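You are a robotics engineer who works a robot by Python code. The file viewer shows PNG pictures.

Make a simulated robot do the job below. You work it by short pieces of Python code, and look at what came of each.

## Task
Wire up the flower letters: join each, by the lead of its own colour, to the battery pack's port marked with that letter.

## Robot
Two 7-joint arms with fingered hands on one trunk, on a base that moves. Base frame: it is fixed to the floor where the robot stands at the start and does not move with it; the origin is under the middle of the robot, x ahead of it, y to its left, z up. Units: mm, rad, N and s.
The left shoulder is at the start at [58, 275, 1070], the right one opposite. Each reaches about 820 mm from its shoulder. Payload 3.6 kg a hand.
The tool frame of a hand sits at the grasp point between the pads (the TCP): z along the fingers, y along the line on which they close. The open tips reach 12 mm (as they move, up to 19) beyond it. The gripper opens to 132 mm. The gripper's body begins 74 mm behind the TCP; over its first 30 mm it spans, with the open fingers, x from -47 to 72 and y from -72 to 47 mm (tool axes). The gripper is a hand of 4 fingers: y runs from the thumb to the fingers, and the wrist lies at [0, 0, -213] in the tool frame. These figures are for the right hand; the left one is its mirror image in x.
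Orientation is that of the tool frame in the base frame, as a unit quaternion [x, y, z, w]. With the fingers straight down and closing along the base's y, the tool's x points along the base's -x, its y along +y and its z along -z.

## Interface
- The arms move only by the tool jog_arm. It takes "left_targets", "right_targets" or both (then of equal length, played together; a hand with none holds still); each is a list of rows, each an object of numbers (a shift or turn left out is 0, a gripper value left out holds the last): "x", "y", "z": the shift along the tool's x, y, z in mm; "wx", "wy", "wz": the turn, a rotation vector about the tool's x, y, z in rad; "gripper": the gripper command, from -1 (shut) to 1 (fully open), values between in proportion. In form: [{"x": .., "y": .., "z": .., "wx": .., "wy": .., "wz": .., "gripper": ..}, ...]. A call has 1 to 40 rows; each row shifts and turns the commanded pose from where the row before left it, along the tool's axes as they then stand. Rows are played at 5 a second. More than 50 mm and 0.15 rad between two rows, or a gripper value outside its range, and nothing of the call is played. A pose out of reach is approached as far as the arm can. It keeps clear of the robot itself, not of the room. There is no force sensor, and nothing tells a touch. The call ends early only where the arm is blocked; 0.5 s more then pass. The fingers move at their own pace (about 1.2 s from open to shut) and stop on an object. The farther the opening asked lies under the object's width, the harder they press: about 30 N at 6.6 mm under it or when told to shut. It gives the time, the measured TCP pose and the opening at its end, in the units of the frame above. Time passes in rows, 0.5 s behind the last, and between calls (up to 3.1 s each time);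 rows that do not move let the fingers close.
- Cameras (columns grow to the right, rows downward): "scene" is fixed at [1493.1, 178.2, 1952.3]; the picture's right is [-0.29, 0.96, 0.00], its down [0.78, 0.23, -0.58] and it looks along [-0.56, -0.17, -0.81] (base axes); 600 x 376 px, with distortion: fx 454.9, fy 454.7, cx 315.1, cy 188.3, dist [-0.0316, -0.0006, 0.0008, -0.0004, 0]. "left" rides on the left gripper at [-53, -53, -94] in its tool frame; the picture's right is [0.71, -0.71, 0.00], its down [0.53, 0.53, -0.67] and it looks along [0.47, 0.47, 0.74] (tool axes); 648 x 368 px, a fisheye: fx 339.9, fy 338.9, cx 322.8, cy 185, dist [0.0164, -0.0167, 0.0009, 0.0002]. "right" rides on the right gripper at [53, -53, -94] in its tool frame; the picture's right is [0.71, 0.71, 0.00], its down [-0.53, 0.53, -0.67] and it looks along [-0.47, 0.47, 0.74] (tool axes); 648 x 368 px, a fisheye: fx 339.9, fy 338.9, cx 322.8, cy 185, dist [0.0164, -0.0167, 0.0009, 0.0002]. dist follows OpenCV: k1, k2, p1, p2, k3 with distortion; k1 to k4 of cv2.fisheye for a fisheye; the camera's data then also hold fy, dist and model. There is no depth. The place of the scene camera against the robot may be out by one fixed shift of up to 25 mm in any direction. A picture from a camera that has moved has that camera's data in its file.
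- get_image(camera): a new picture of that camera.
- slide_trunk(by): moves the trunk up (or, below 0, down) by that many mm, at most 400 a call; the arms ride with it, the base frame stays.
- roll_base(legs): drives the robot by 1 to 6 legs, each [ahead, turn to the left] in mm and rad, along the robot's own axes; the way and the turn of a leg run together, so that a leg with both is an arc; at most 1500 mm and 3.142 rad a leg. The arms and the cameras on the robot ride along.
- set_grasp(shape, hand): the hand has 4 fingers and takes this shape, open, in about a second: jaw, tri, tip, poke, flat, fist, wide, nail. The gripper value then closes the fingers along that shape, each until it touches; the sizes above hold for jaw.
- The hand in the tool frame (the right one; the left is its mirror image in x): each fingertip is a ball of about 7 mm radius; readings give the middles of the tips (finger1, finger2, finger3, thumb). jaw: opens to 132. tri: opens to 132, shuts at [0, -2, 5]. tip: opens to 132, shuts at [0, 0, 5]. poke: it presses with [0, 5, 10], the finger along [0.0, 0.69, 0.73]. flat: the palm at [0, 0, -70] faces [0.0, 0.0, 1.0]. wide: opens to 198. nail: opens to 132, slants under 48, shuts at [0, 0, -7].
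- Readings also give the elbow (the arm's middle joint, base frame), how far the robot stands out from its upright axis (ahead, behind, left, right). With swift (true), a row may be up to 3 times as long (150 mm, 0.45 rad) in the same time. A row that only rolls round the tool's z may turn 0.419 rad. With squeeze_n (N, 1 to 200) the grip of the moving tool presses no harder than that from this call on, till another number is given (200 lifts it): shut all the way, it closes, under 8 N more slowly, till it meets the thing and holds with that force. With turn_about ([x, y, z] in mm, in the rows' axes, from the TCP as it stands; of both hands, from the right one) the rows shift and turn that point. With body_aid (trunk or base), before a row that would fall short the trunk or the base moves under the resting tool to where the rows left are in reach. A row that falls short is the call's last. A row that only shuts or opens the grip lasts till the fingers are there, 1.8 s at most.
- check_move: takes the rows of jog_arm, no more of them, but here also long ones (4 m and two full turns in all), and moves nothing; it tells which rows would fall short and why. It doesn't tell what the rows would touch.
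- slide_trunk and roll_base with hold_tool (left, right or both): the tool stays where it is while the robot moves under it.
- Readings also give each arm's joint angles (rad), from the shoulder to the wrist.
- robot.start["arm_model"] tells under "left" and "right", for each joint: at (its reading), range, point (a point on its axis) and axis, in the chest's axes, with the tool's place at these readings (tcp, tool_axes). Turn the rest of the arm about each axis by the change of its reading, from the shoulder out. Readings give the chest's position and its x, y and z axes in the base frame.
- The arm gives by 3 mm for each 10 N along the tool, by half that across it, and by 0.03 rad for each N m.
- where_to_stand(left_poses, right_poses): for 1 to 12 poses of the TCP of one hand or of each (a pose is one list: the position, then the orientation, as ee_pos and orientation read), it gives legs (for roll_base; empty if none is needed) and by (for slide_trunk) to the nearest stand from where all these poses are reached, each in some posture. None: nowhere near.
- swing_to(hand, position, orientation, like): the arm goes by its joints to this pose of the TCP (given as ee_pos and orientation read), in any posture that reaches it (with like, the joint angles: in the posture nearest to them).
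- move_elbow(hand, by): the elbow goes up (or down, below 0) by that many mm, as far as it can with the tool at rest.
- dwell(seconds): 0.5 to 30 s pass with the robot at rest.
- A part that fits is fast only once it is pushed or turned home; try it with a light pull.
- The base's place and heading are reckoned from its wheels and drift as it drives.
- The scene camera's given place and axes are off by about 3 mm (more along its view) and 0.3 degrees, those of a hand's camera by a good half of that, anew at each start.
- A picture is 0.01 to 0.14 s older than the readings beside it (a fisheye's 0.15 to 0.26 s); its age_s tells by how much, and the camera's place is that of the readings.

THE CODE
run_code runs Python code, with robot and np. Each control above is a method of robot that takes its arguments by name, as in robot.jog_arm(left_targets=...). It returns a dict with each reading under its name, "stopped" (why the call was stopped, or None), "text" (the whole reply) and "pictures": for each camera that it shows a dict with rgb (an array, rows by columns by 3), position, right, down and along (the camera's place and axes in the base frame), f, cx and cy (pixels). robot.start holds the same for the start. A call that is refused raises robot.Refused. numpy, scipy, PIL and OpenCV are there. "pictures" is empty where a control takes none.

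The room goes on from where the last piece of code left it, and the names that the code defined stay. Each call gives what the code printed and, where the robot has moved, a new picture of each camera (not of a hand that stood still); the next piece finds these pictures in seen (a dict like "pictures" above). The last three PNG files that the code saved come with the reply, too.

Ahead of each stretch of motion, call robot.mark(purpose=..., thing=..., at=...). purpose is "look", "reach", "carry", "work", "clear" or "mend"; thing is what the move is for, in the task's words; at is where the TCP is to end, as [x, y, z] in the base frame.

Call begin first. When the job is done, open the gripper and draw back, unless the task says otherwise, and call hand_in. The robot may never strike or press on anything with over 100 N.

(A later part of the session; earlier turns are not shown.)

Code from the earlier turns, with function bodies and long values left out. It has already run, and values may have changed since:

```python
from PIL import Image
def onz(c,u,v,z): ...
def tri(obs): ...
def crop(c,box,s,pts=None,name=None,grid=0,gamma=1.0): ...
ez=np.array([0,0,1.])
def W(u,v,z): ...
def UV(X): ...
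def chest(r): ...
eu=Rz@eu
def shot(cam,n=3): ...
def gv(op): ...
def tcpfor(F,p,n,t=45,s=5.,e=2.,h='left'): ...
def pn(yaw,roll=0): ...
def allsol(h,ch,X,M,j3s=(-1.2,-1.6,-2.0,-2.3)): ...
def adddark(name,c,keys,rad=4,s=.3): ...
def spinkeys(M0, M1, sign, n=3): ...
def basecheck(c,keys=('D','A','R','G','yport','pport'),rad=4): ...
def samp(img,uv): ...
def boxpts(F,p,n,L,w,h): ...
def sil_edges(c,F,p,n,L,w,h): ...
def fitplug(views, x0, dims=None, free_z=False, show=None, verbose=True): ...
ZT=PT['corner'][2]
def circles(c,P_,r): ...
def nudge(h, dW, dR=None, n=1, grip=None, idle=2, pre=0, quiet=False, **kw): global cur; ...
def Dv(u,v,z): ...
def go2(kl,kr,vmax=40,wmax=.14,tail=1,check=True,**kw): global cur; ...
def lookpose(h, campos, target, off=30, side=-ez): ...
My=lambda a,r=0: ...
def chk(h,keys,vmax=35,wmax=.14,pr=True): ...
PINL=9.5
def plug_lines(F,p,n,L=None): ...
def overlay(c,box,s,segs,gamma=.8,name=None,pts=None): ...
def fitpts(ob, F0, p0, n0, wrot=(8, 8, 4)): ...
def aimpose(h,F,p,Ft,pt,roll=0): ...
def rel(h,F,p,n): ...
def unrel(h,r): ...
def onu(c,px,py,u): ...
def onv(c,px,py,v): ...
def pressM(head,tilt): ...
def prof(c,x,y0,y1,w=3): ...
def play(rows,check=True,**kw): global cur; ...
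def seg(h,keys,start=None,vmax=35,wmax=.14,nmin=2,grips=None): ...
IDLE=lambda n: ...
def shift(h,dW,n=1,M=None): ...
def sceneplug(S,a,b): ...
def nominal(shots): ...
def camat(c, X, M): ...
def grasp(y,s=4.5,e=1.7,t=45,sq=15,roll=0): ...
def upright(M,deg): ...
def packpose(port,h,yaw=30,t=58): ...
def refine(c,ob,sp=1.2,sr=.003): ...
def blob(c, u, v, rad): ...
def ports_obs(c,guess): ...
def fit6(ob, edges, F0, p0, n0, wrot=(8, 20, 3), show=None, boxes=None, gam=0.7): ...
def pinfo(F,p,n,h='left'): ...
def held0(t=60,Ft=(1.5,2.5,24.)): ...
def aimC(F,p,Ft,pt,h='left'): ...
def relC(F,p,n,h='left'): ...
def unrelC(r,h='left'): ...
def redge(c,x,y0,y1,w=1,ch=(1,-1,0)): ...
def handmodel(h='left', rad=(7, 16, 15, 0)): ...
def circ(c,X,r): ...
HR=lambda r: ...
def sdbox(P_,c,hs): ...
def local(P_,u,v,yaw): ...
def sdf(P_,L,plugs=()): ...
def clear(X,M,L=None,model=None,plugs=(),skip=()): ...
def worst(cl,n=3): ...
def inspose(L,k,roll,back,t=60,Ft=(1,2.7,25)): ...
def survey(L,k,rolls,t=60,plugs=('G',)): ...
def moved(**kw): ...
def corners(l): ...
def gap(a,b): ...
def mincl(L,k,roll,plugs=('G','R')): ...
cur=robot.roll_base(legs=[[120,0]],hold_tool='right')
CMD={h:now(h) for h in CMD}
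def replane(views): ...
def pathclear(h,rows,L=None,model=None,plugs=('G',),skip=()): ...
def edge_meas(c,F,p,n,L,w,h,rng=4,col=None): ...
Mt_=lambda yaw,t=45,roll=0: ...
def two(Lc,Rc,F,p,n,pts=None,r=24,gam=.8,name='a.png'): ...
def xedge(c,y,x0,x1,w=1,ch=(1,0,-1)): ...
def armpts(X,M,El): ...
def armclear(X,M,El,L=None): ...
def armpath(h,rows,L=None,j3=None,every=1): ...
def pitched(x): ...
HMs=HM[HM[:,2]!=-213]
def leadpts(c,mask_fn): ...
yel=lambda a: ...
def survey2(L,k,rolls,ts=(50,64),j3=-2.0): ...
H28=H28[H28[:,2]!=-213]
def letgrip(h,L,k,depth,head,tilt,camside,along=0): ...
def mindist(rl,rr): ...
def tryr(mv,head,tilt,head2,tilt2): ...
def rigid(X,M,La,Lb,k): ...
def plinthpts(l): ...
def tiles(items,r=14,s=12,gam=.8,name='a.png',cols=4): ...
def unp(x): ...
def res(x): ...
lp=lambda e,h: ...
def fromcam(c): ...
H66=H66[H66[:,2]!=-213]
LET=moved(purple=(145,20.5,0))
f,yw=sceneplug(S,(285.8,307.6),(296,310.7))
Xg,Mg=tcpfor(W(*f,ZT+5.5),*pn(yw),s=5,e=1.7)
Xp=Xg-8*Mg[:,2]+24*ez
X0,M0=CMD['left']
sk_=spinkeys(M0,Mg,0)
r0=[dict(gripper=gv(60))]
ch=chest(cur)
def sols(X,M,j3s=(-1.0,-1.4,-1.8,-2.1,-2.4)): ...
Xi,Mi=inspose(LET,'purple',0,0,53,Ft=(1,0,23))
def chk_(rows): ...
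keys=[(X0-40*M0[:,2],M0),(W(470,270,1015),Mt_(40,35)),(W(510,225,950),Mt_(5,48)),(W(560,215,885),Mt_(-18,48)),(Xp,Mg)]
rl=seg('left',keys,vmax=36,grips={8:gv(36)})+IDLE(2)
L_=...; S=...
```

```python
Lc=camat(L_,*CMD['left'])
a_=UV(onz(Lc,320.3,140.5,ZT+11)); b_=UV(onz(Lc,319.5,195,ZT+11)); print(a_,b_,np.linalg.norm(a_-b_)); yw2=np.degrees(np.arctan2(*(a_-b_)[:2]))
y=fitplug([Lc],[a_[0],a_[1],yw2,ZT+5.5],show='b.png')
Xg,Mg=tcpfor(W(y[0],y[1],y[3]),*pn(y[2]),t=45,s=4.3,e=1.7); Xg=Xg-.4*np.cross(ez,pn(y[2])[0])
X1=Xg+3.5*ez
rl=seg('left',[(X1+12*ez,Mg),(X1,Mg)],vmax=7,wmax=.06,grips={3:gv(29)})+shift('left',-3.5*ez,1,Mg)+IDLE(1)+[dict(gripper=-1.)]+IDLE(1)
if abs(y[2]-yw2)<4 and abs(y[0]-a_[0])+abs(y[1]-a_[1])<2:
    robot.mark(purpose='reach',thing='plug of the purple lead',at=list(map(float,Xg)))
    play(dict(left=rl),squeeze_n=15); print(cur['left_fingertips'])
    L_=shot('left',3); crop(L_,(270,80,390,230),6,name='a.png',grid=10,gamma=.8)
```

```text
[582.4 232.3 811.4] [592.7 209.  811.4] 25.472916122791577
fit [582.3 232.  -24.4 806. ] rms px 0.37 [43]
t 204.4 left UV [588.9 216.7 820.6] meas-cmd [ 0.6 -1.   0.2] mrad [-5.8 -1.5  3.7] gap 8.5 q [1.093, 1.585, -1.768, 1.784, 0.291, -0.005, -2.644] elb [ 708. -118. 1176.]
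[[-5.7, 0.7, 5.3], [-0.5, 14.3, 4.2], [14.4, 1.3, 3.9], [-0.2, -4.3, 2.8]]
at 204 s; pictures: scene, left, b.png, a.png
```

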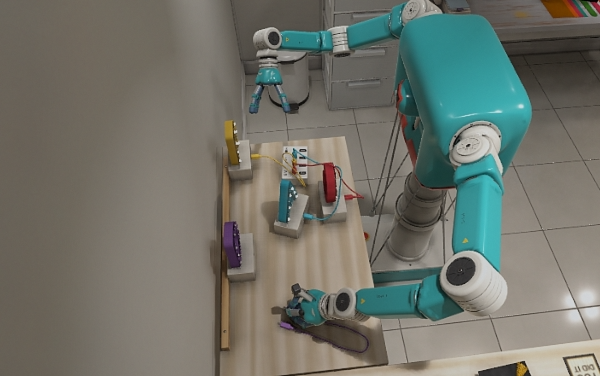

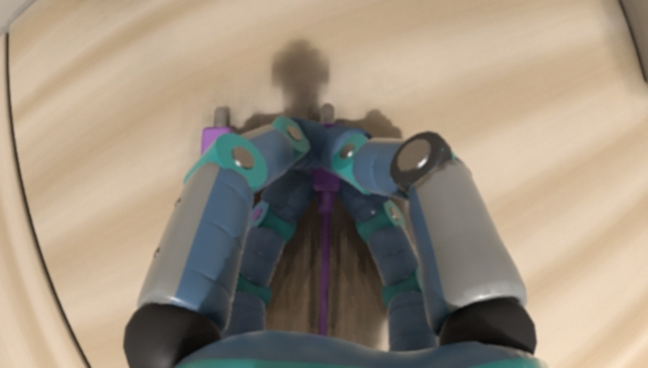

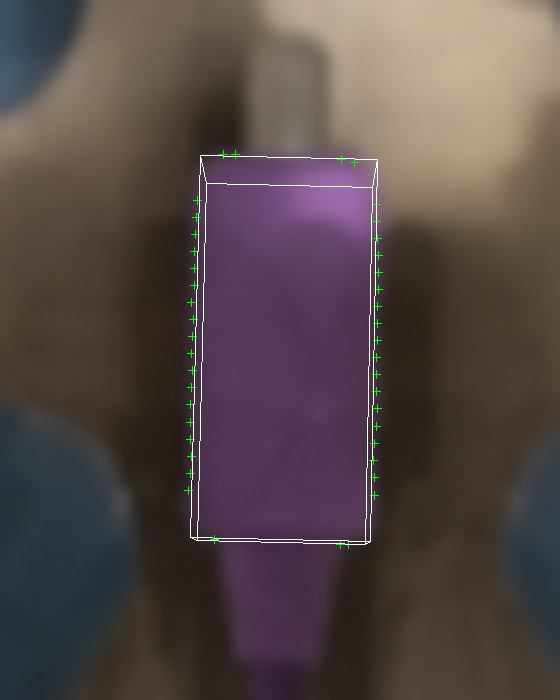

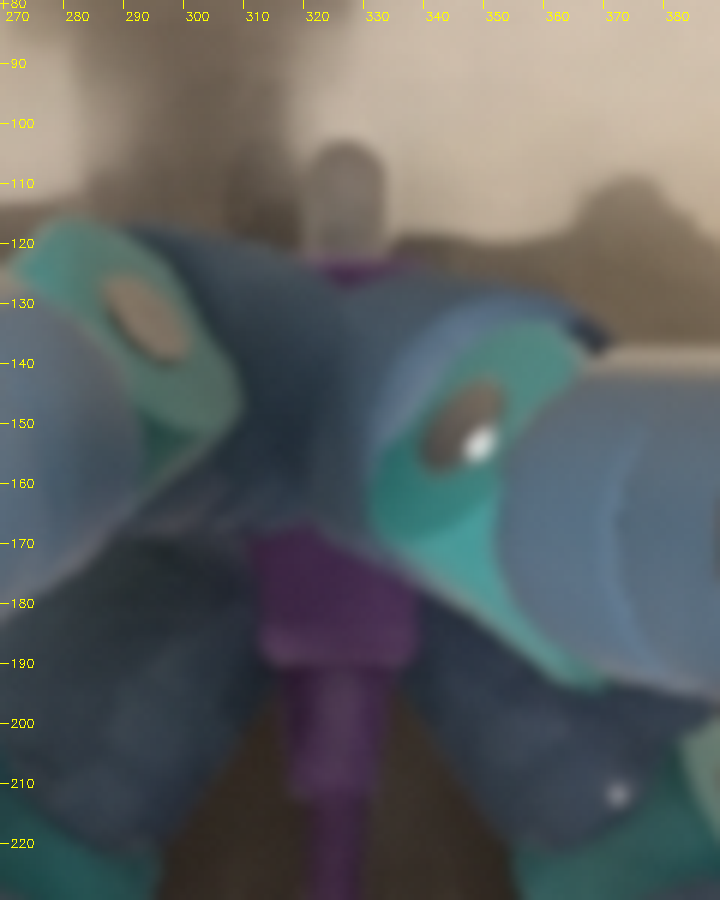

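```python
Xa,Ma=inspose(LET,'purple',0,27,53,Ft=(0,-2,23)); Xa=Xa+4*ez
X0,M0=CMD['left']; sk_=spinkeys(M0,Ma,0)
rl=seg('left',[(X0+Dv(-3,0,26),M0),(W(510,235,868),sk_(.5)),(Xa+Dv(10,-12,6),sk_(.95)),(Xa,Ma)],vmax=24,wmax=.1)+IDLE(2)
pathclear('left',rl,model=HMs); armpath('left',rl)
robot.mark(purpose='carry',thing='purple plug to the purple letter',at=list(map(float,Xa)))
if play(dict(left=rl)):
    L_=shot('left',6); R_=shot('right',10); S=shot('scene',8); print(cur['left_fingertips'])
    Image.fromarray(np.hstack([crop(L_,(280,60,370,230),6,gamma=.8,grid=10),crop(R_,(285,130,345,181),20,gamma=.8,grid=5)])).save('a.png')
    crop(S,(235,230,295,290),14,gamma=.8,grid=5,name='b.png')
```

```text
left 12 [(11.7, 'table', 'row', 0, 'sph', 17), (24.8, 'cyan plinth', 'row', 9, 'sph', 44), (30.2, 'cyan', 'row', 9, 'sph', 44), (30.3, 'purple plinth', 'row', 9, 'sph', 0)]
arm [(77.3, 'red', 9), (77.3, 'red', 10)] q min [ 1.1  1.2 -1.8  1.8  0.1 -1.  -3.6] max [ 1.3  1.6 -1.8  2.1  1.2 -0.  -2. ]
t 207.3 left UV [431.6 262.6 855.2] meas-cmd [-1.1 -1.  -0.1] mrad [-1.5  1.5 -1.4] gap 9.1 q [1.152, 1.213, -1.599, 2.072, 0.173, -0.998, -2.152] elb [ 657.  -28. 1124.]
[[-5.7, 0.7, 5.3], [-0.5, 14.3, 4.2], [14.4, 1.3, 3.9], [-0.2, -4.3, 2.8]]
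at 207 s; pictures: scene, left, a.png, b.png
```

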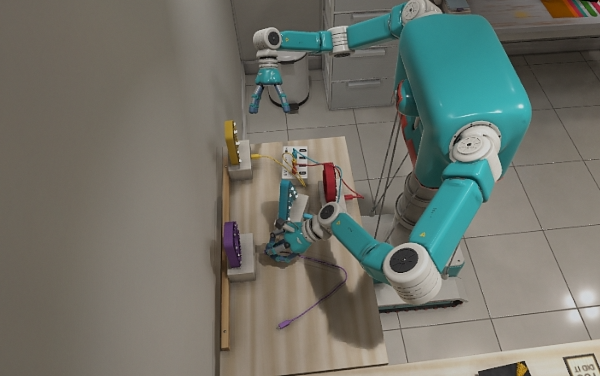

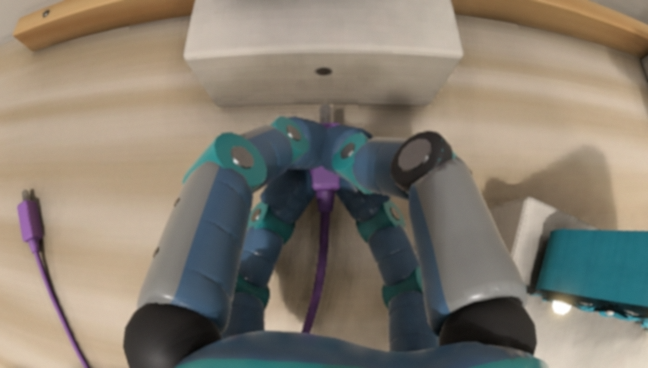

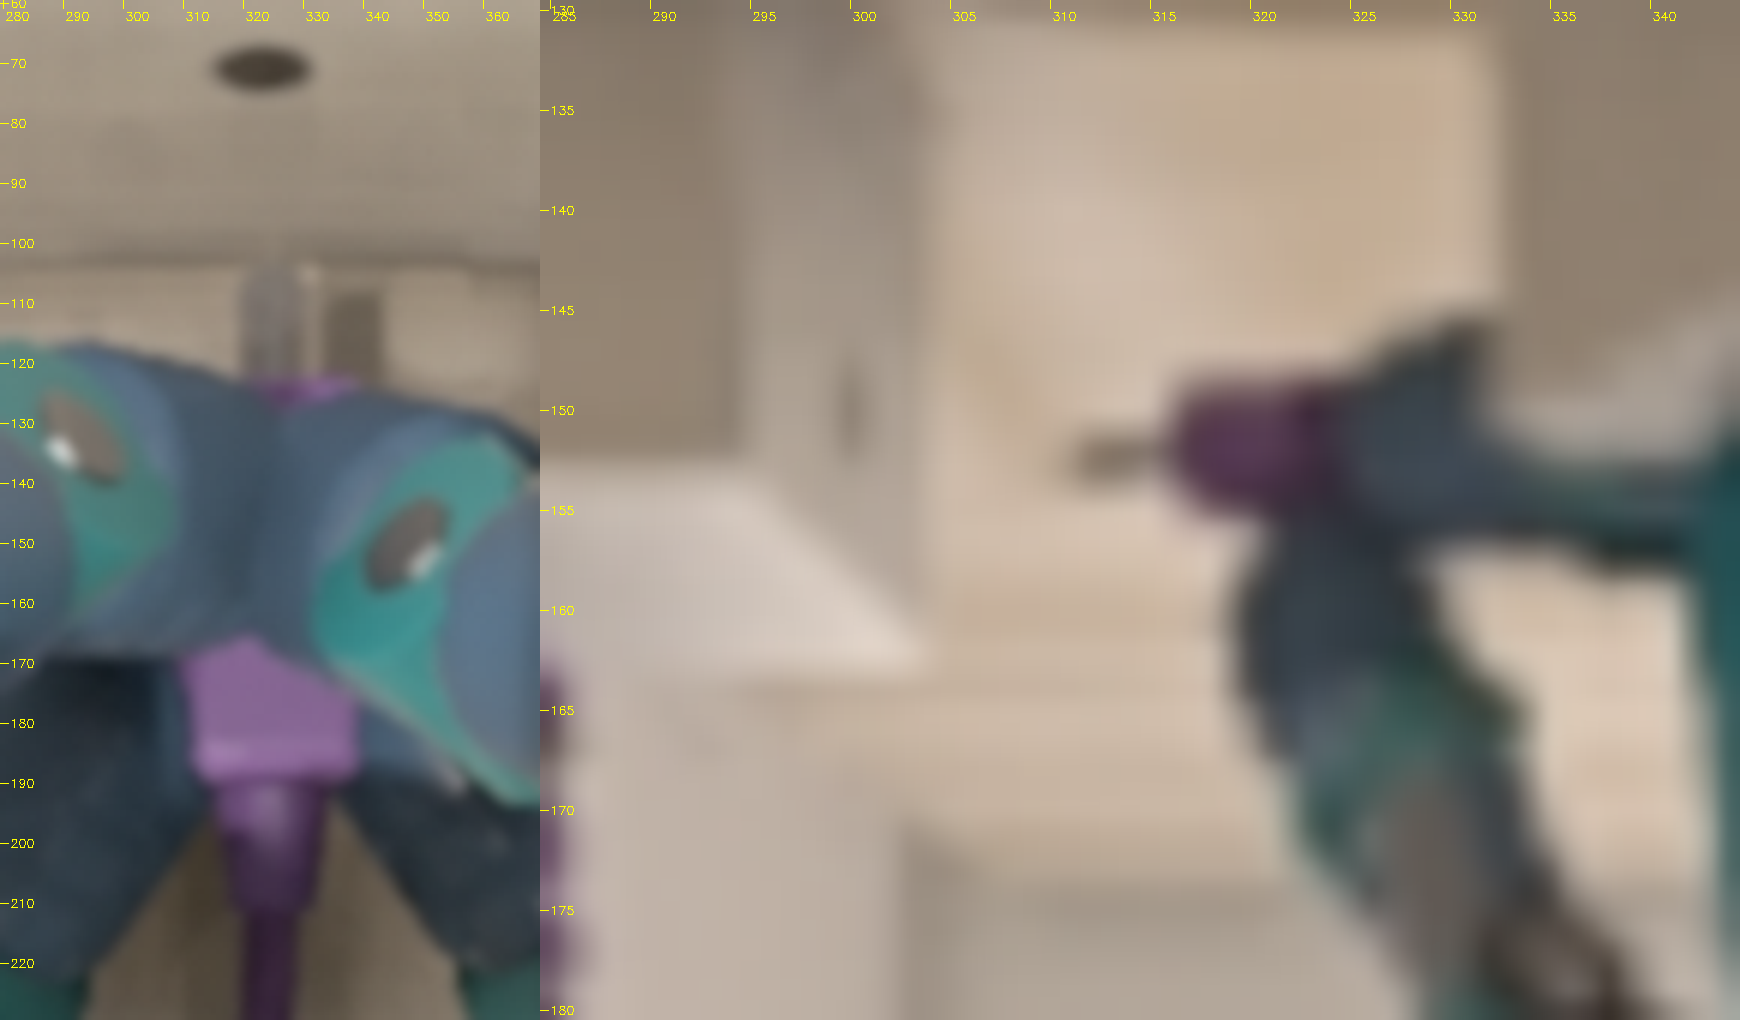

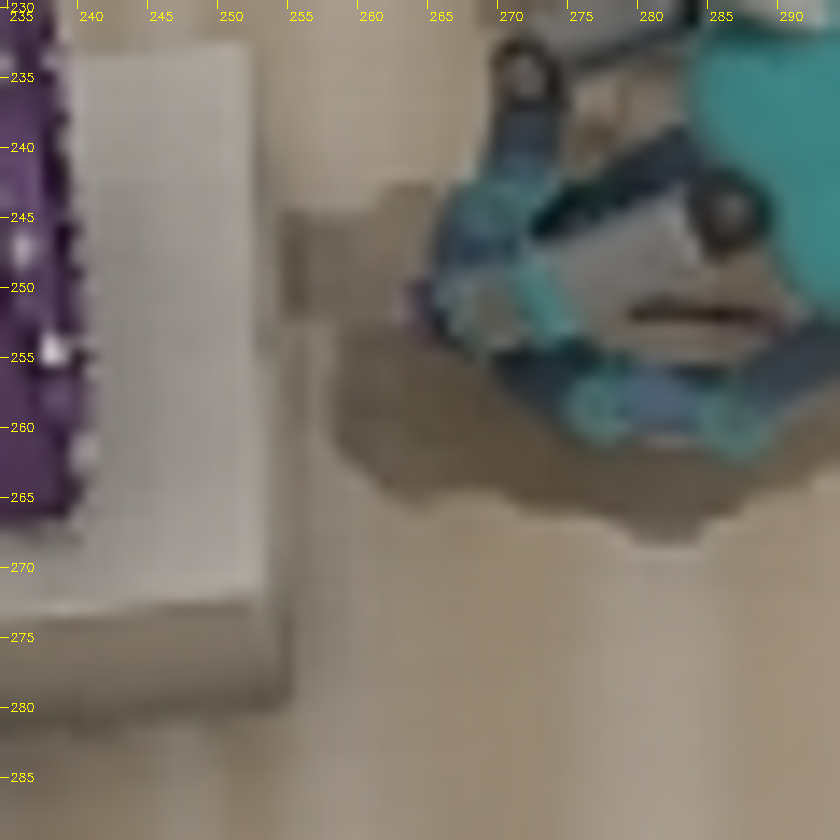

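```python
Lc=camat(L_,*CMD['left']); Rc=camat(R_,*CMD['right']); Rc=refine(Rc,ports_obs(Rc,{'D':(429.3,74.5,5)}))
hl=blob(Lc,323,71,10); hr=blob(Rc,300.1,150.2,3); print(hl,hr)
T_=tri([(Lc,*hl),(Rc,*hr)]); print(UV(T_[0]),T_[1])
e1=[(x_,redge(Lc,x_,46,66,2,(1,1,1))) for x_ in (210,260,320,380,435)]; print(e1,[UV(onz(Lc,*q,851.5))[:2] for q in e1])
print('corners',UV(onz(Lc,184.5,55,852.7)),UV(onz(Lc,462.5,54,852.7)))
tiles([(Lc,(184.5,55)),(Lc,(462.5,54))],cols=2,name='b.png')
port=onz(Lc,*hl,838.3); print(UV(port))
Rr=refine(Rc,[(port,hr)],sp=1.5,sr=.003)
ob=[(Lc,(PINL,0,0),324.7,105.3,(.6,1.2)),(Lc,(-25.5,0,5.3),324.7,184.5,1.),(Lc,(-34.5,0,0),324.4,211,.7),(Rr,(PINL-2,0,0),312.7,152.4,(1,.2)),(Rr,(0,0,0),316.2,152.05,(.4,.25))]
ob=[(c,q,u,v,np.array(s)) for c,q,u,v,s in ob]
ed=[(Rr,319,148.4,.3),(Rr,323,148.2,.3),(Rr,319,155.3,.4)]
F,p,n=fit6(ob,ed,*held0(49,(0,-2,23)),wrot=(8,3,3),show=[Lc,Rr]); pinfo(F,p,n)
```

```text
refine [ 1.5  0.3 -0.4] [-0.2  2.3  0.9] res px [0.1 0. ]
[323.4  71. ] [300.1 150.2]
[434.  308.6 839.3] [1.5, 1.5]
[(210, 56.94), (260, 53.5), (320, 52.31), (380, 52.16), (435, 55.32)] [array([481.7, 312. ]), array([460. , 312.2]), array([435.4, 312.2]), array([410.7, 313. ]), array([386.8, 313.3])]
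corners [493.3 313.4 852.7] [374.3 314.6 852.7]
[433.9 310.9 838.3]
refine [-1.4 -0.1 -0.1] [ 0.2 -3.4 -0.3] res px [-0.1 -0. ]
res [-0.1 -1.2 -0.1  1.2  0.1  0.4 -1.3 -0.8 -1.3  0.2  0.1  0.3  0.6  0.   0.9  0. ] sd [0.2 0.2 0.2 2.2 1.3 0.5]
F [433.3 283.4 842.2] tip [433.4 292.9 842.4] dir [  0.1 100.    2.2] | in hand t 51.7 yaw 0.1 F tool [-1.4 -0.5 23.7]
at 207 s; pictures: b.png, a.png
```

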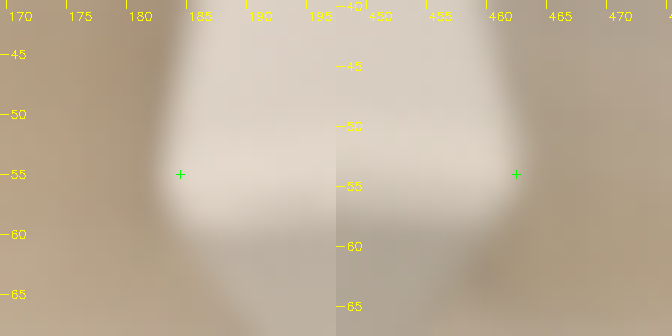

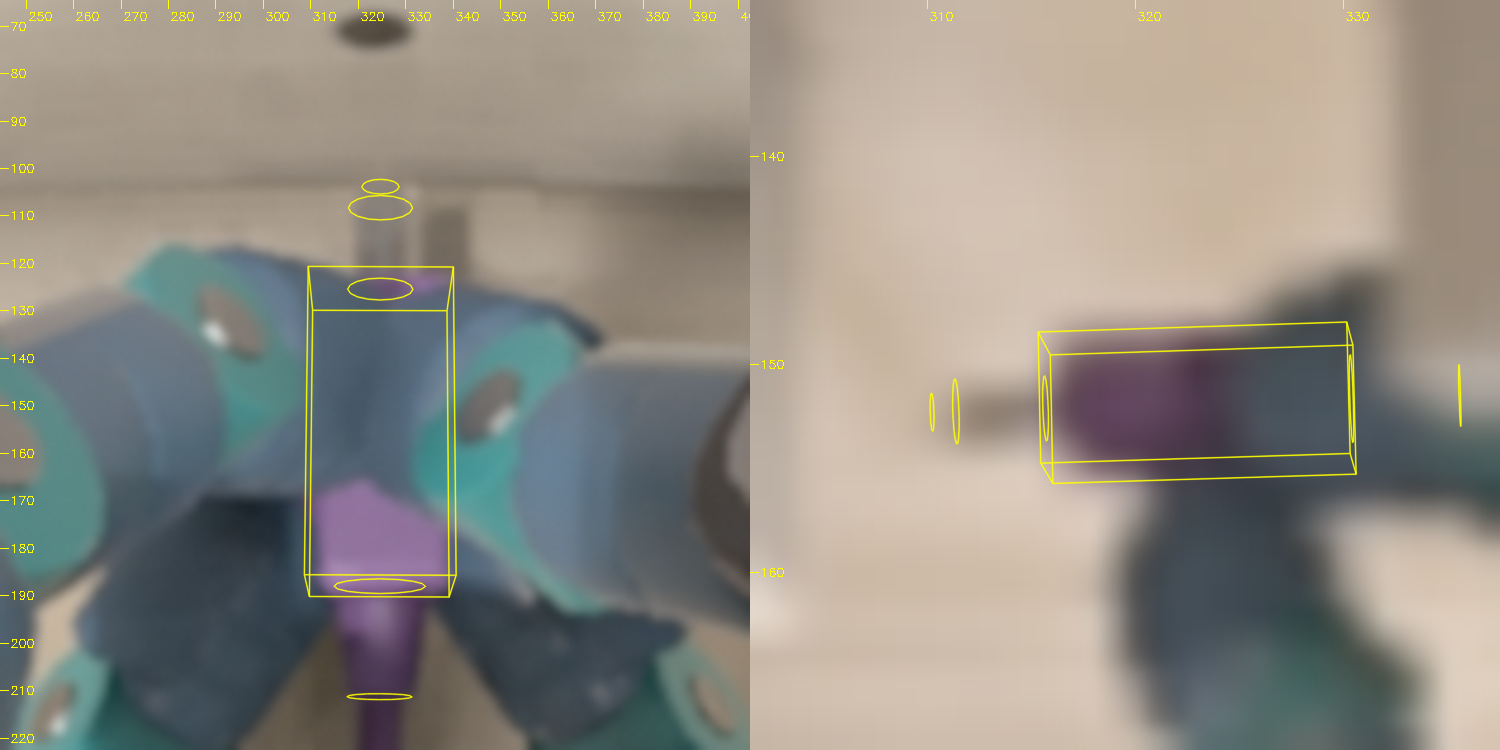

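```python
RELp=relC(F,p,n); pt=pn(.5)[0]; LET['purple'][:3]=[433.9,310.9,.5]
Xa,Ma=aimC(F,p,port-(PINL+1+3.5)*pt,pt)
play(dict(left=seg('left',[(Xa,Ma)],vmax=7,wmax=.05)+IDLE(2)))
L_=shot('left',6); R_=shot('right',12)
Lc=camat(L_,*CMD['left']); Rr2=dict(Rr); Rr2['rgb']=R_['rgb']
F,p,n=unrelC(RELp); two(Lc,Rr2,F,p,n,np.array([port]),r=24)
g=R_['rgb'].astype(float).mean(2); print(blob(Rr2,300.1,150.2,2.5))
for x_ in (300,304,305,306): 
    col=g[145:157,x_]; w_=np.clip(np.median(col)-col,0,None); print(x_,round(145+(w_@np.arange(12))/w_.sum(),2),col.round())
```

```text
t 208.6 left UV [432.  276.6 851.1] meas-cmd [-1.  -0.8 -0.8] mrad [-8.1 -0.9  1.7] gap 8.1 q [1.169, 1.185, -1.6, 2.011, 0.218, -0.97, -2.173] elb [ 649.  -18. 1125.]
[299.9 150.3]
300 149.97 [112. 111. 109. 104.  98.  96.  98. 103. 113. 118. 119. 122.]
304 149.5 [130. 133. 136. 121.  95.  82. 106. 141. 151. 153. 151. 152.]
305 149.53 [147. 150. 152. 130.  98.  85. 117. 157. 168. 170. 168. 170.]
306 149.56 [154. 154. 151. 128.  96.  87. 118. 155. 168. 170. 170. 172.]
at 209 s; pictures: scene, left, a.png
```

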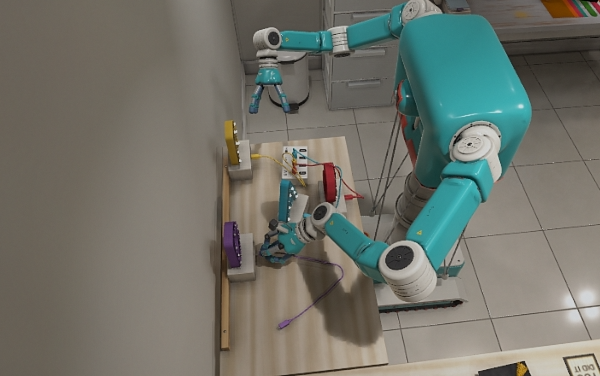

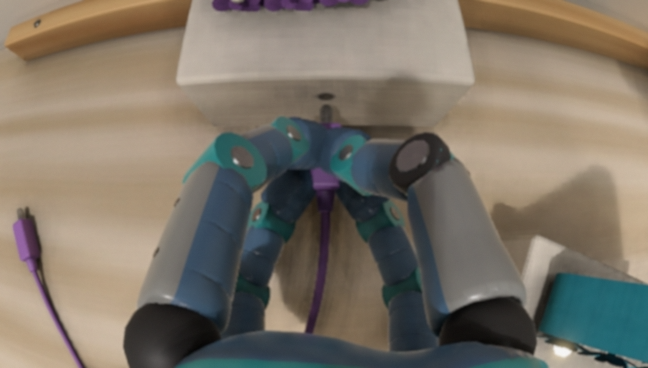

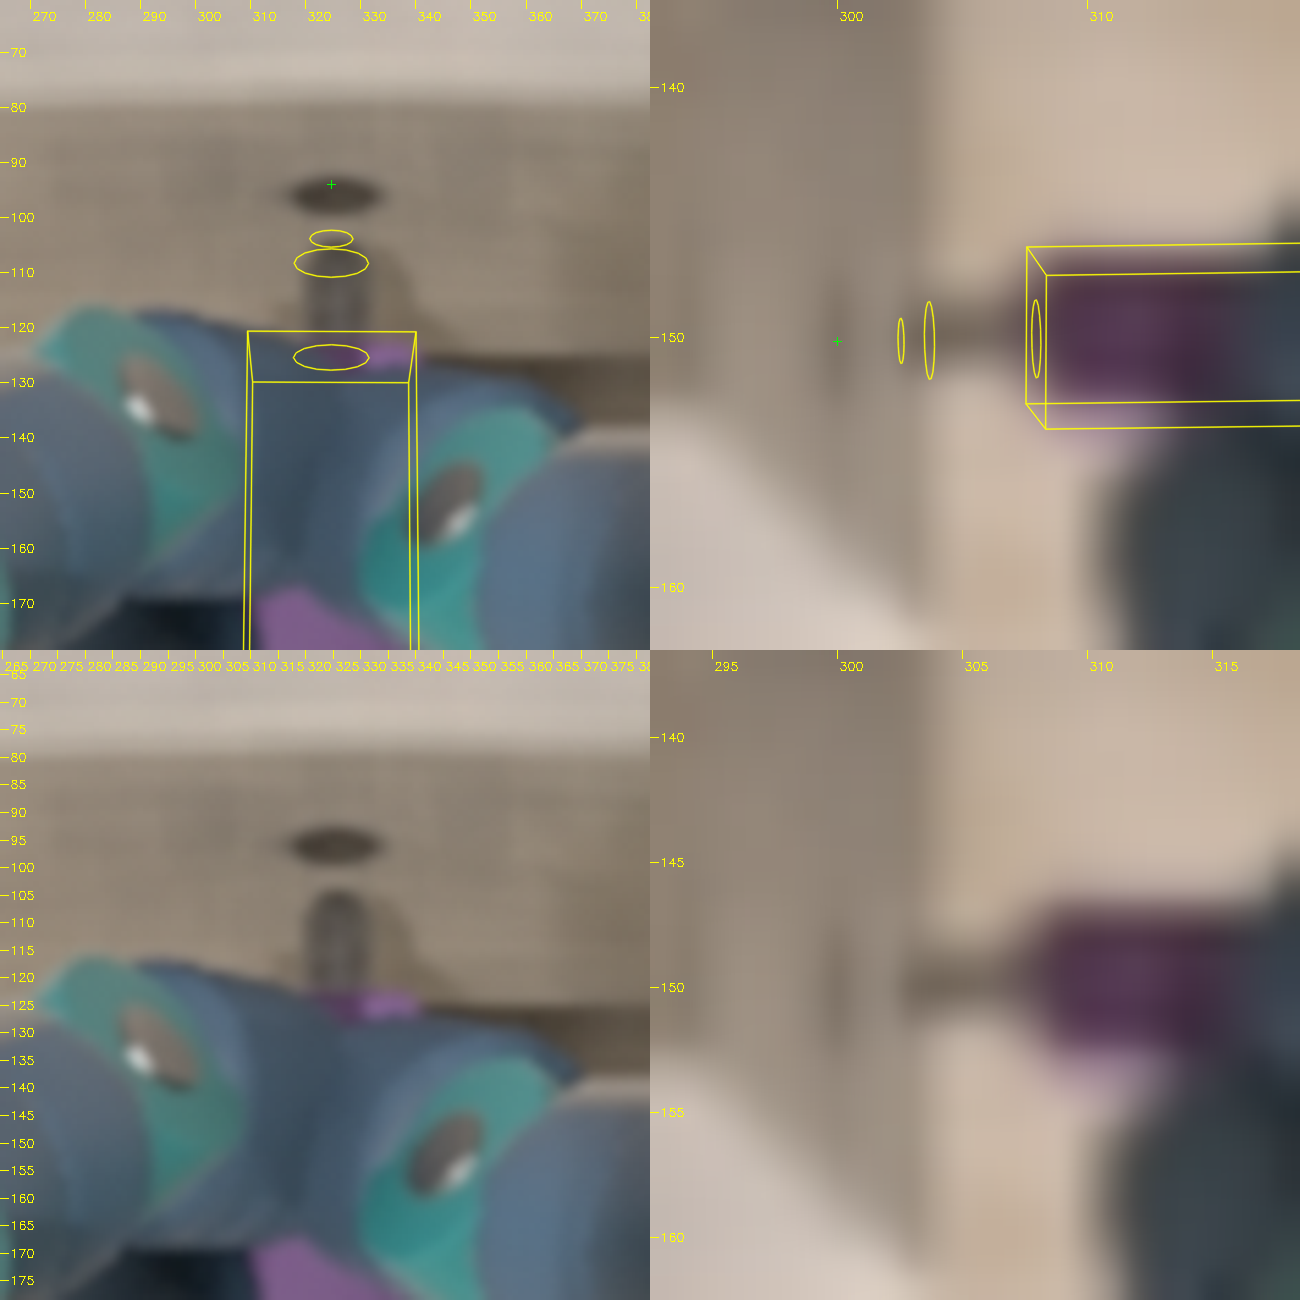

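```python
robot.mark(purpose='work',thing='push the purple plug into the purple letter',at=list(map(float,CMD['left'][0]+17*pt)))
play(dict(left=shift('left',2.5*pt+.3*ez)+shift('left',14*pt,5)+shift('left',5.5*pt,3)+IDLE(2)))
L_=shot('left',6); R_=shot('right',10); print(cur['left_fingertips'])
print(redge(L_,333,119,133,1,(1,-2,1)),redge(L_,333,106,122,2,(1,1,1)))
Image.fromarray(np.hstack([crop(L_,(295,95,365,225),8,gamma=.8,grid=10),crop(R_,(245,120,325,185),16,gamma=.8,grid=5)])).save('a.png')
```

```text
t 210.9 left UV [432.1 292.3 850.7] meas-cmd [-1.2 -7.2 -1.5] mrad [2.2 4.4 2.5] gap 8.9 q [1.19, 1.159, -1.602, 1.941, 0.265, -0.927, -2.203] elb [ 643.  -11. 1123.]
[[-5.9, -0.1, 5.1], [-0.7, 13.7, 3.6], [14.4, 1.3, 3.9], [-0.1, -3.6, 3.2]]
126.18 113.2
at 211 s; pictures: scene, left, a.png
```

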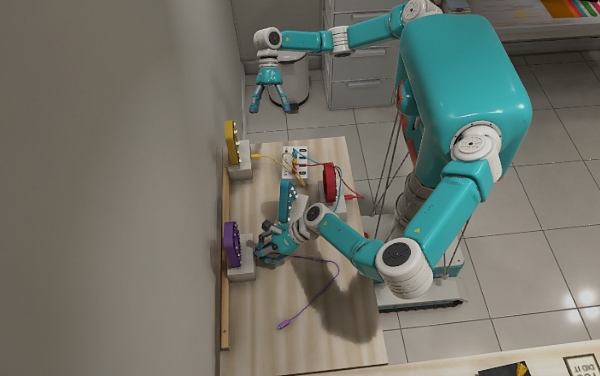

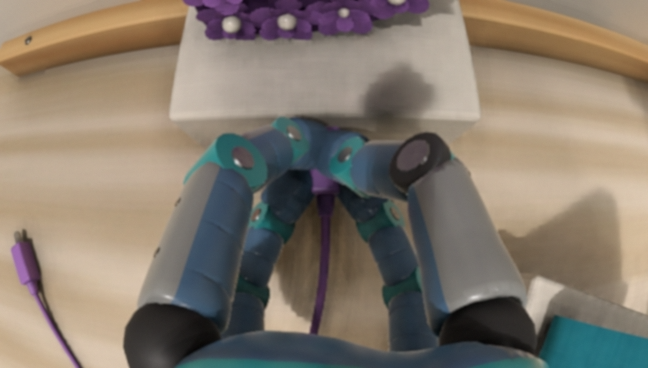

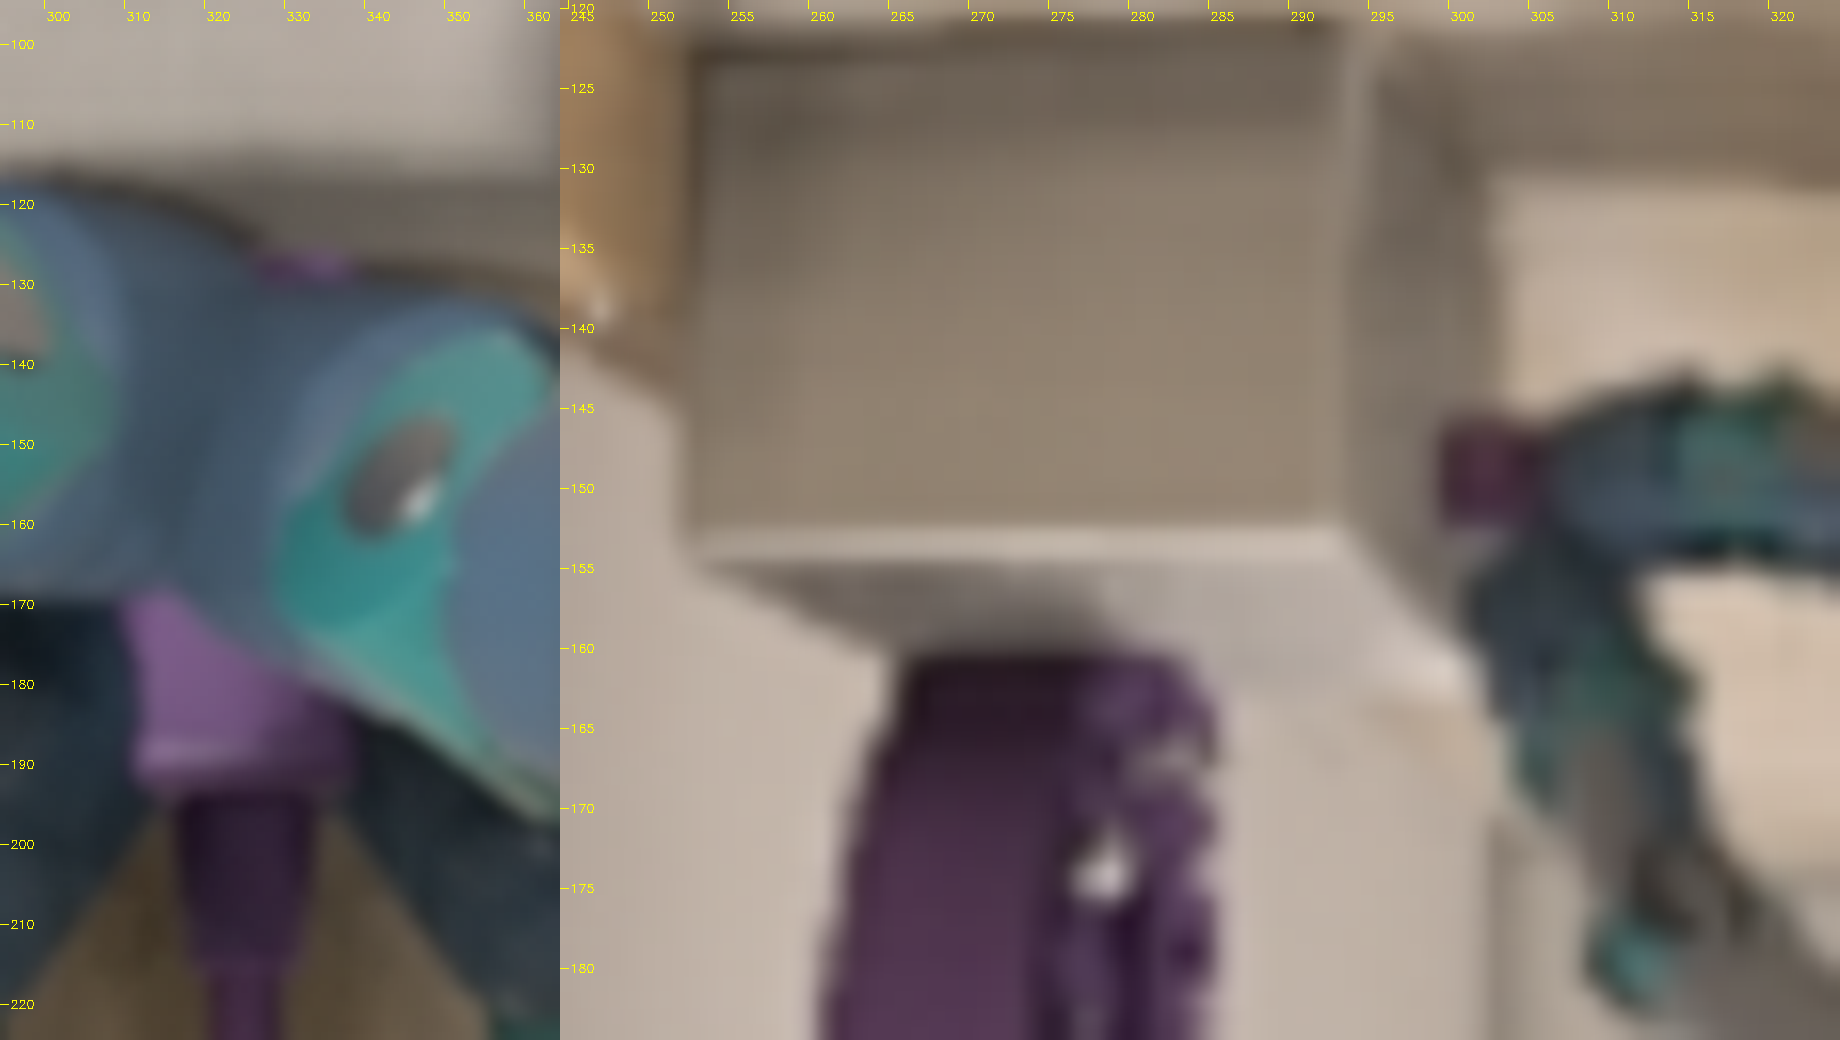

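```python
robot.mark(purpose='work',thing='light pull on the purple plug in the purple letter',at=list(map(float,CMD['left'][0]-9*pt)))
play(dict(left=shift('left',-9.5*pt,4)+IDLE(2)))
L_=shot('left',6); R_=shot('right',8); S=shot('scene',8)
print(redge(L_,333,117,131,1,(1,-2,1)),redge(L_,333,102,118,2,(1,1,1)))
Image.fromarray(np.hstack([crop(L_,(295,95,365,225),8,gamma=.8,grid=10),crop(R_,(275,120,325,185),16,gamma=.8,grid=5)])).save('a.png')
LET['purple'][:3]=[433.9,312.3,0.]
HS=handmodel('left',(7,7,7,7)); HS=HS[HS[:,2]!=-213]
ch=chest(cur)
for head,tilt in [(-50,42),(-60,42),(-70,42)]:
    Mq=Mt_(head,tilt); Xq=W(492.9+14,340,829)-5*Mq[:,2]; Lb=moved(purple=(-138,0,0))
    print(head,tilt,worst(clear(Xq,Mq,model=HS),4),worst(clear(Xq-138*eu,Mq,Lb,model=HS,skip=('purple plinth','purple')),3)); sols(Xq,Mq,(-1.4,-1.9)); sols(Xq-138*eu,Mq,(-1.4,-1.9))
```

```text
t 212.6 left UV [431.9 290.2 851.4] meas-cmd [-1.2  0.2 -0.8] mrad [-3.8 -1.2  3. ] gap 8.7 q [1.183, 1.168, -1.599, 1.962, 0.246, -0.942, -2.192] elb [ 645.  -14. 1126.]
122.75 110.68
-50 42 [(-5.0, 'purple plinth', 56), (8.1, 'purple', 56), (17.9, 'table', 17), (27.0, 'rail', 5)] [(17.9, 'table', 17), (27.0, 'rail', 5), (42.1, 'cyan plinth', 44)]
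   1.08 1.14 -1.40 1.14 -0.76 0.67 -1.92 | 2.38 -0.67 1.22 [ 646.  -18. 1106.]
   1.34 1.13 -1.90 1.14 -0.21 0.57 -2.23 | 2.93 -0.57 0.91 [ 629.    4. 1148.]
   1.15 1.01 -1.40 1.38 -1.29 0.51 -1.28 | 1.85 -0.51 1.86 [ 613.   12. 1098.]
   1.44 0.99 -1.90 1.38 -0.65 0.29 -1.66 | 2.49 -0.29 1.48 [ 590.   35. 1156.]
-60 42 [(-3.1, 'purple plinth', 56), (10.5, 'purple', 56), (17.9, 'table', 17), (25.9, 'rail', 5)] [(17.9, 'table', 17), (25.9, 'rail', 5), (41.0, 'wall', 10)]
   1.11 1.06 -1.40 0.95 -0.65 0.88 -2.17 | 2.49 -0.88 0.97 [ 629.   -2. 1098.]
   1.32 1.05 -1.90 0.95 -0.16 0.80 -2.40 | 2.98 -0.80 0.74 [ 614.   17. 1135.]
   1.16 0.97 -1.40 1.24 -0.99 0.63 -1.71 | 2.15 -0.63 1.44 [ 603.   20. 1096.]
   1.43 0.95 -1.90 1.24 -0.36 0.47 -2.07 | 2.78 -0.47 1.07 [ 582.   41. 1150.]
-70 42 [(-0.9, 'purple plinth', 56), (12.9, 'purple', 56), (17.9, 'table', 17), (24.1, 'rail', 27)] [(17.9, 'table', 17), (24.1, 'rail', 27), (38.2, 'wall', 10)]
   1.14 0.94 -1.40 0.68 -0.60 1.12 -2.39 | 2.54 -1.12 0.75 [ 599.   20. 1086.]
   1.30 0.93 -1.90 0.68 -0.13 1.06 -2.55 | 3.01 -1.06 0.59 [ 588.   34. 1113.]
   1.18 0.90 -1.40 1.07 -0.82 0.81 -2.01 | 2.32 -0.81 1.13 [ 586.   31. 1091.]
   1.42 0.89 -1.90 1.07 -0.26 0.69 -2.30 | 2.88 -0.69 0.85 [ 567.   49. 1139.]
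at 213 s; pictures: scene, a.png
```

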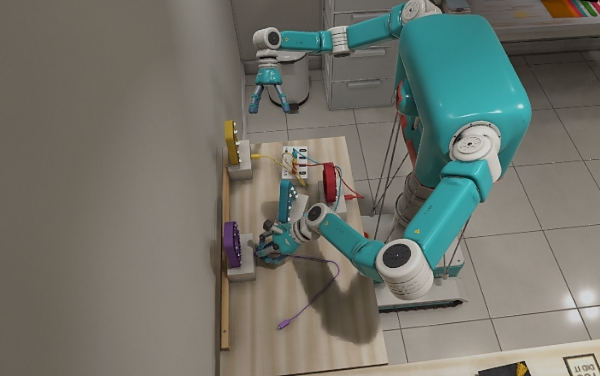

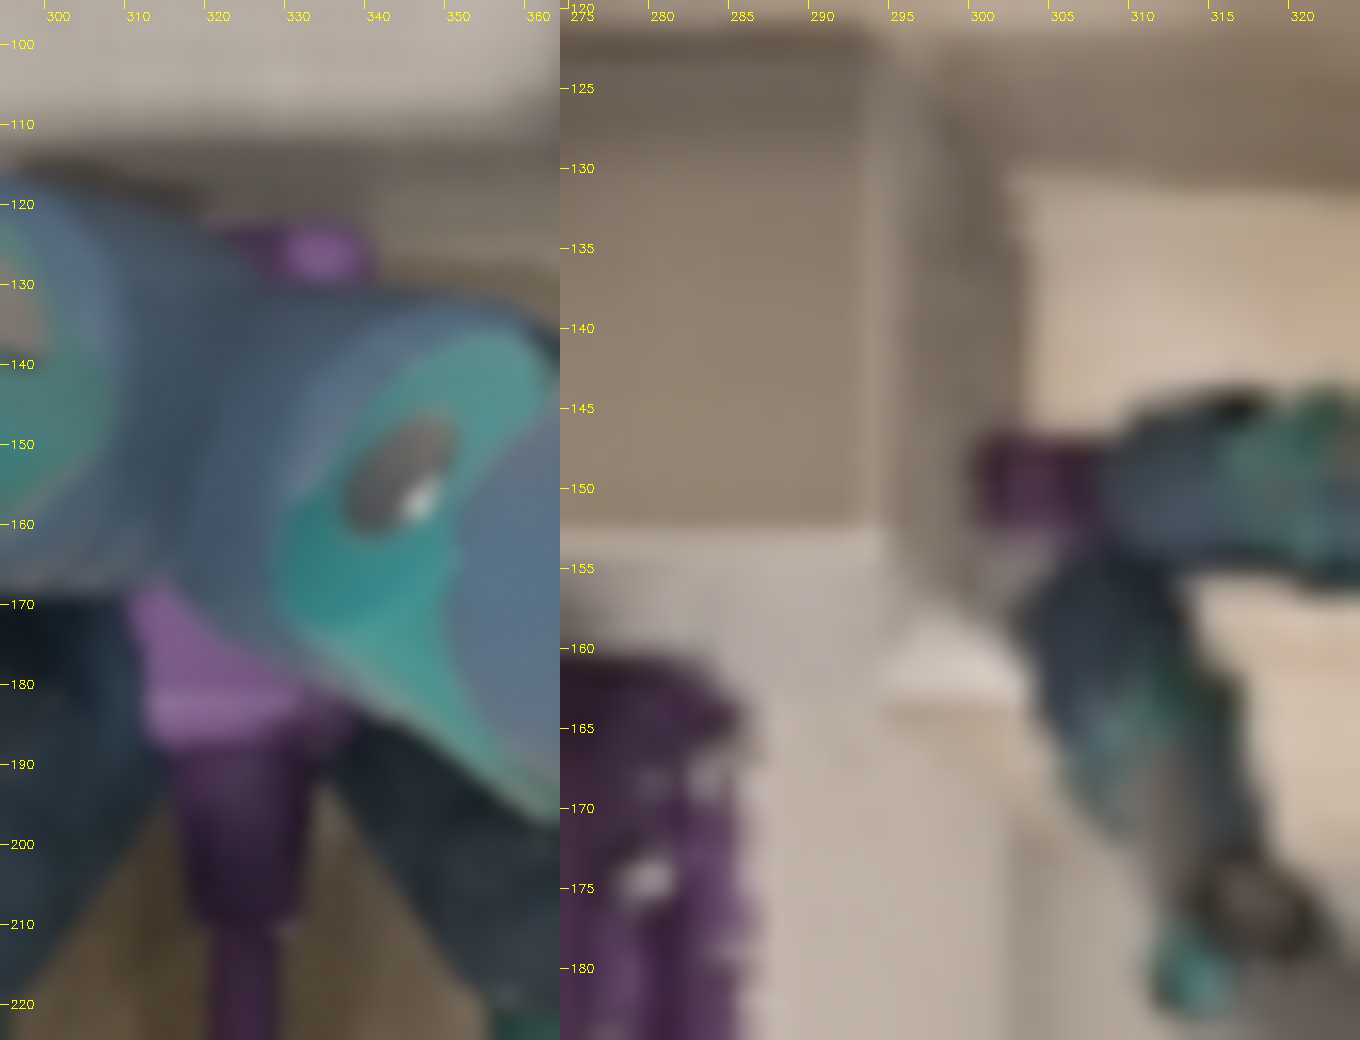

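```python
Mq=Mt_(-58,52); Xq=W(492.9+13,339,831)-5*Mq[:,2]
print(worst(clear(Xq,Mq,model=HS),4),worst(clear(Xq-142*eu,Mq,moved(purple=(-142,0,0)),model=HS,skip=('purple plinth','purple')),3))
X0,M0=CMD['left']; X0=X0+1.5*pt; sk_=spinkeys(M0,Mq,0)
r0=shift('left',1.5*pt)+[dict(gripper=gv(28))]
keys=[(X0+Dv(0,-16,24),M0),(W(490,262,880),sk_(.45)),(W(532,305,858),sk_(.9)),(Xq+14*eu,Mq)]
rl=seg('left',keys,start=(X0,M0),vmax=26,wmax=.11,grips={4:-1.})
push=seg('left',[(Xq-142*eu,Mq)],start=(Xq+14*eu,Mq),vmax=11)
pathclear('left',r0+rl,model=H28); armpath('left',r0+rl+push); print(len(rl),len(push))
if play(dict(left=r0+rl+push),check='only'):
    robot.mark(purpose='clear',thing='purple plug in the purple letter',at=list(map(float,keys[0][0])))
    play(dict(left=r0),check=False)
    robot.mark(purpose='reach',thing='purple letter',at=list(map(float,Xq)))
    play(dict(left=rl),check=False)
    L_=shot('left',3); R_=shot('right',6); S=shot('scene',6); Lc=camat(L_,*CMD['left']); pq=plinthpts(LET['purple'])
    segs=[np.array([pq['TL'],pq['TLb'],pq['TLb']-52.3*ez,pq['BL'],pq['TL'],pq['TR']])]
    overlay(Lc,(0,0,648,368),2,segs,.8,name='a.png')
    Image.fromarray(np.hstack([crop(R_,(245,110,365,200),8,gamma=.8),crop(S,(205,200,385,380),4,gamma=.8)])).save('b.png')
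```

```text
[(-1.5, 'purple plinth', 56), (13.1, 'purple', 56), (19.0, 'table', 18), (29.3, 'rail', 2)] [(19.0, 'table', 18), (29.3, 'rail', 2), (44.6, 'cyan plinth', 44)]
left 15 [(3.5, 'purple plinth', 'row', 14, 'sph', 52), (11.3, 'table', 'row', 14, 'sph', 18), (16.3, 'purple', 'row', 14, 'sph', 52), (21.4, 'rail', 'row', 14, 'sph', 0)]
arm [(48.9, 'purple', 28), (49.1, 'purple', 29)] q min [ 1.1  1.  -1.6  0.9  0.2 -1.  -5.7] max [ 1.2  1.5 -1.6  2.1  3.  -0.2 -2.2]
13 16
ok 31
t 213.9 left UV [431.4 290.3 851.4] meas-cmd [-1.8 -1.2 -0.8] mrad [-3.8 -1.2  3. ] gap 28.6 q [1.185, 1.166, -1.599, 1.958, 0.248, -0.942, -2.194] elb [ 643.  -12. 1124.]
t 216.9 left UV [523.7 335.4 833.6] meas-cmd [ 0.5 -1.5 -0.5] mrad [-2.8 -1.3  0.1] gap 0.0 q [1.267, 1.072, -1.936, 0.908, 0.175, 0.853, -2.67] elb [ 622.    5. 1122.]
at 217 s; pictures: scene, left, a.png, b.png
```

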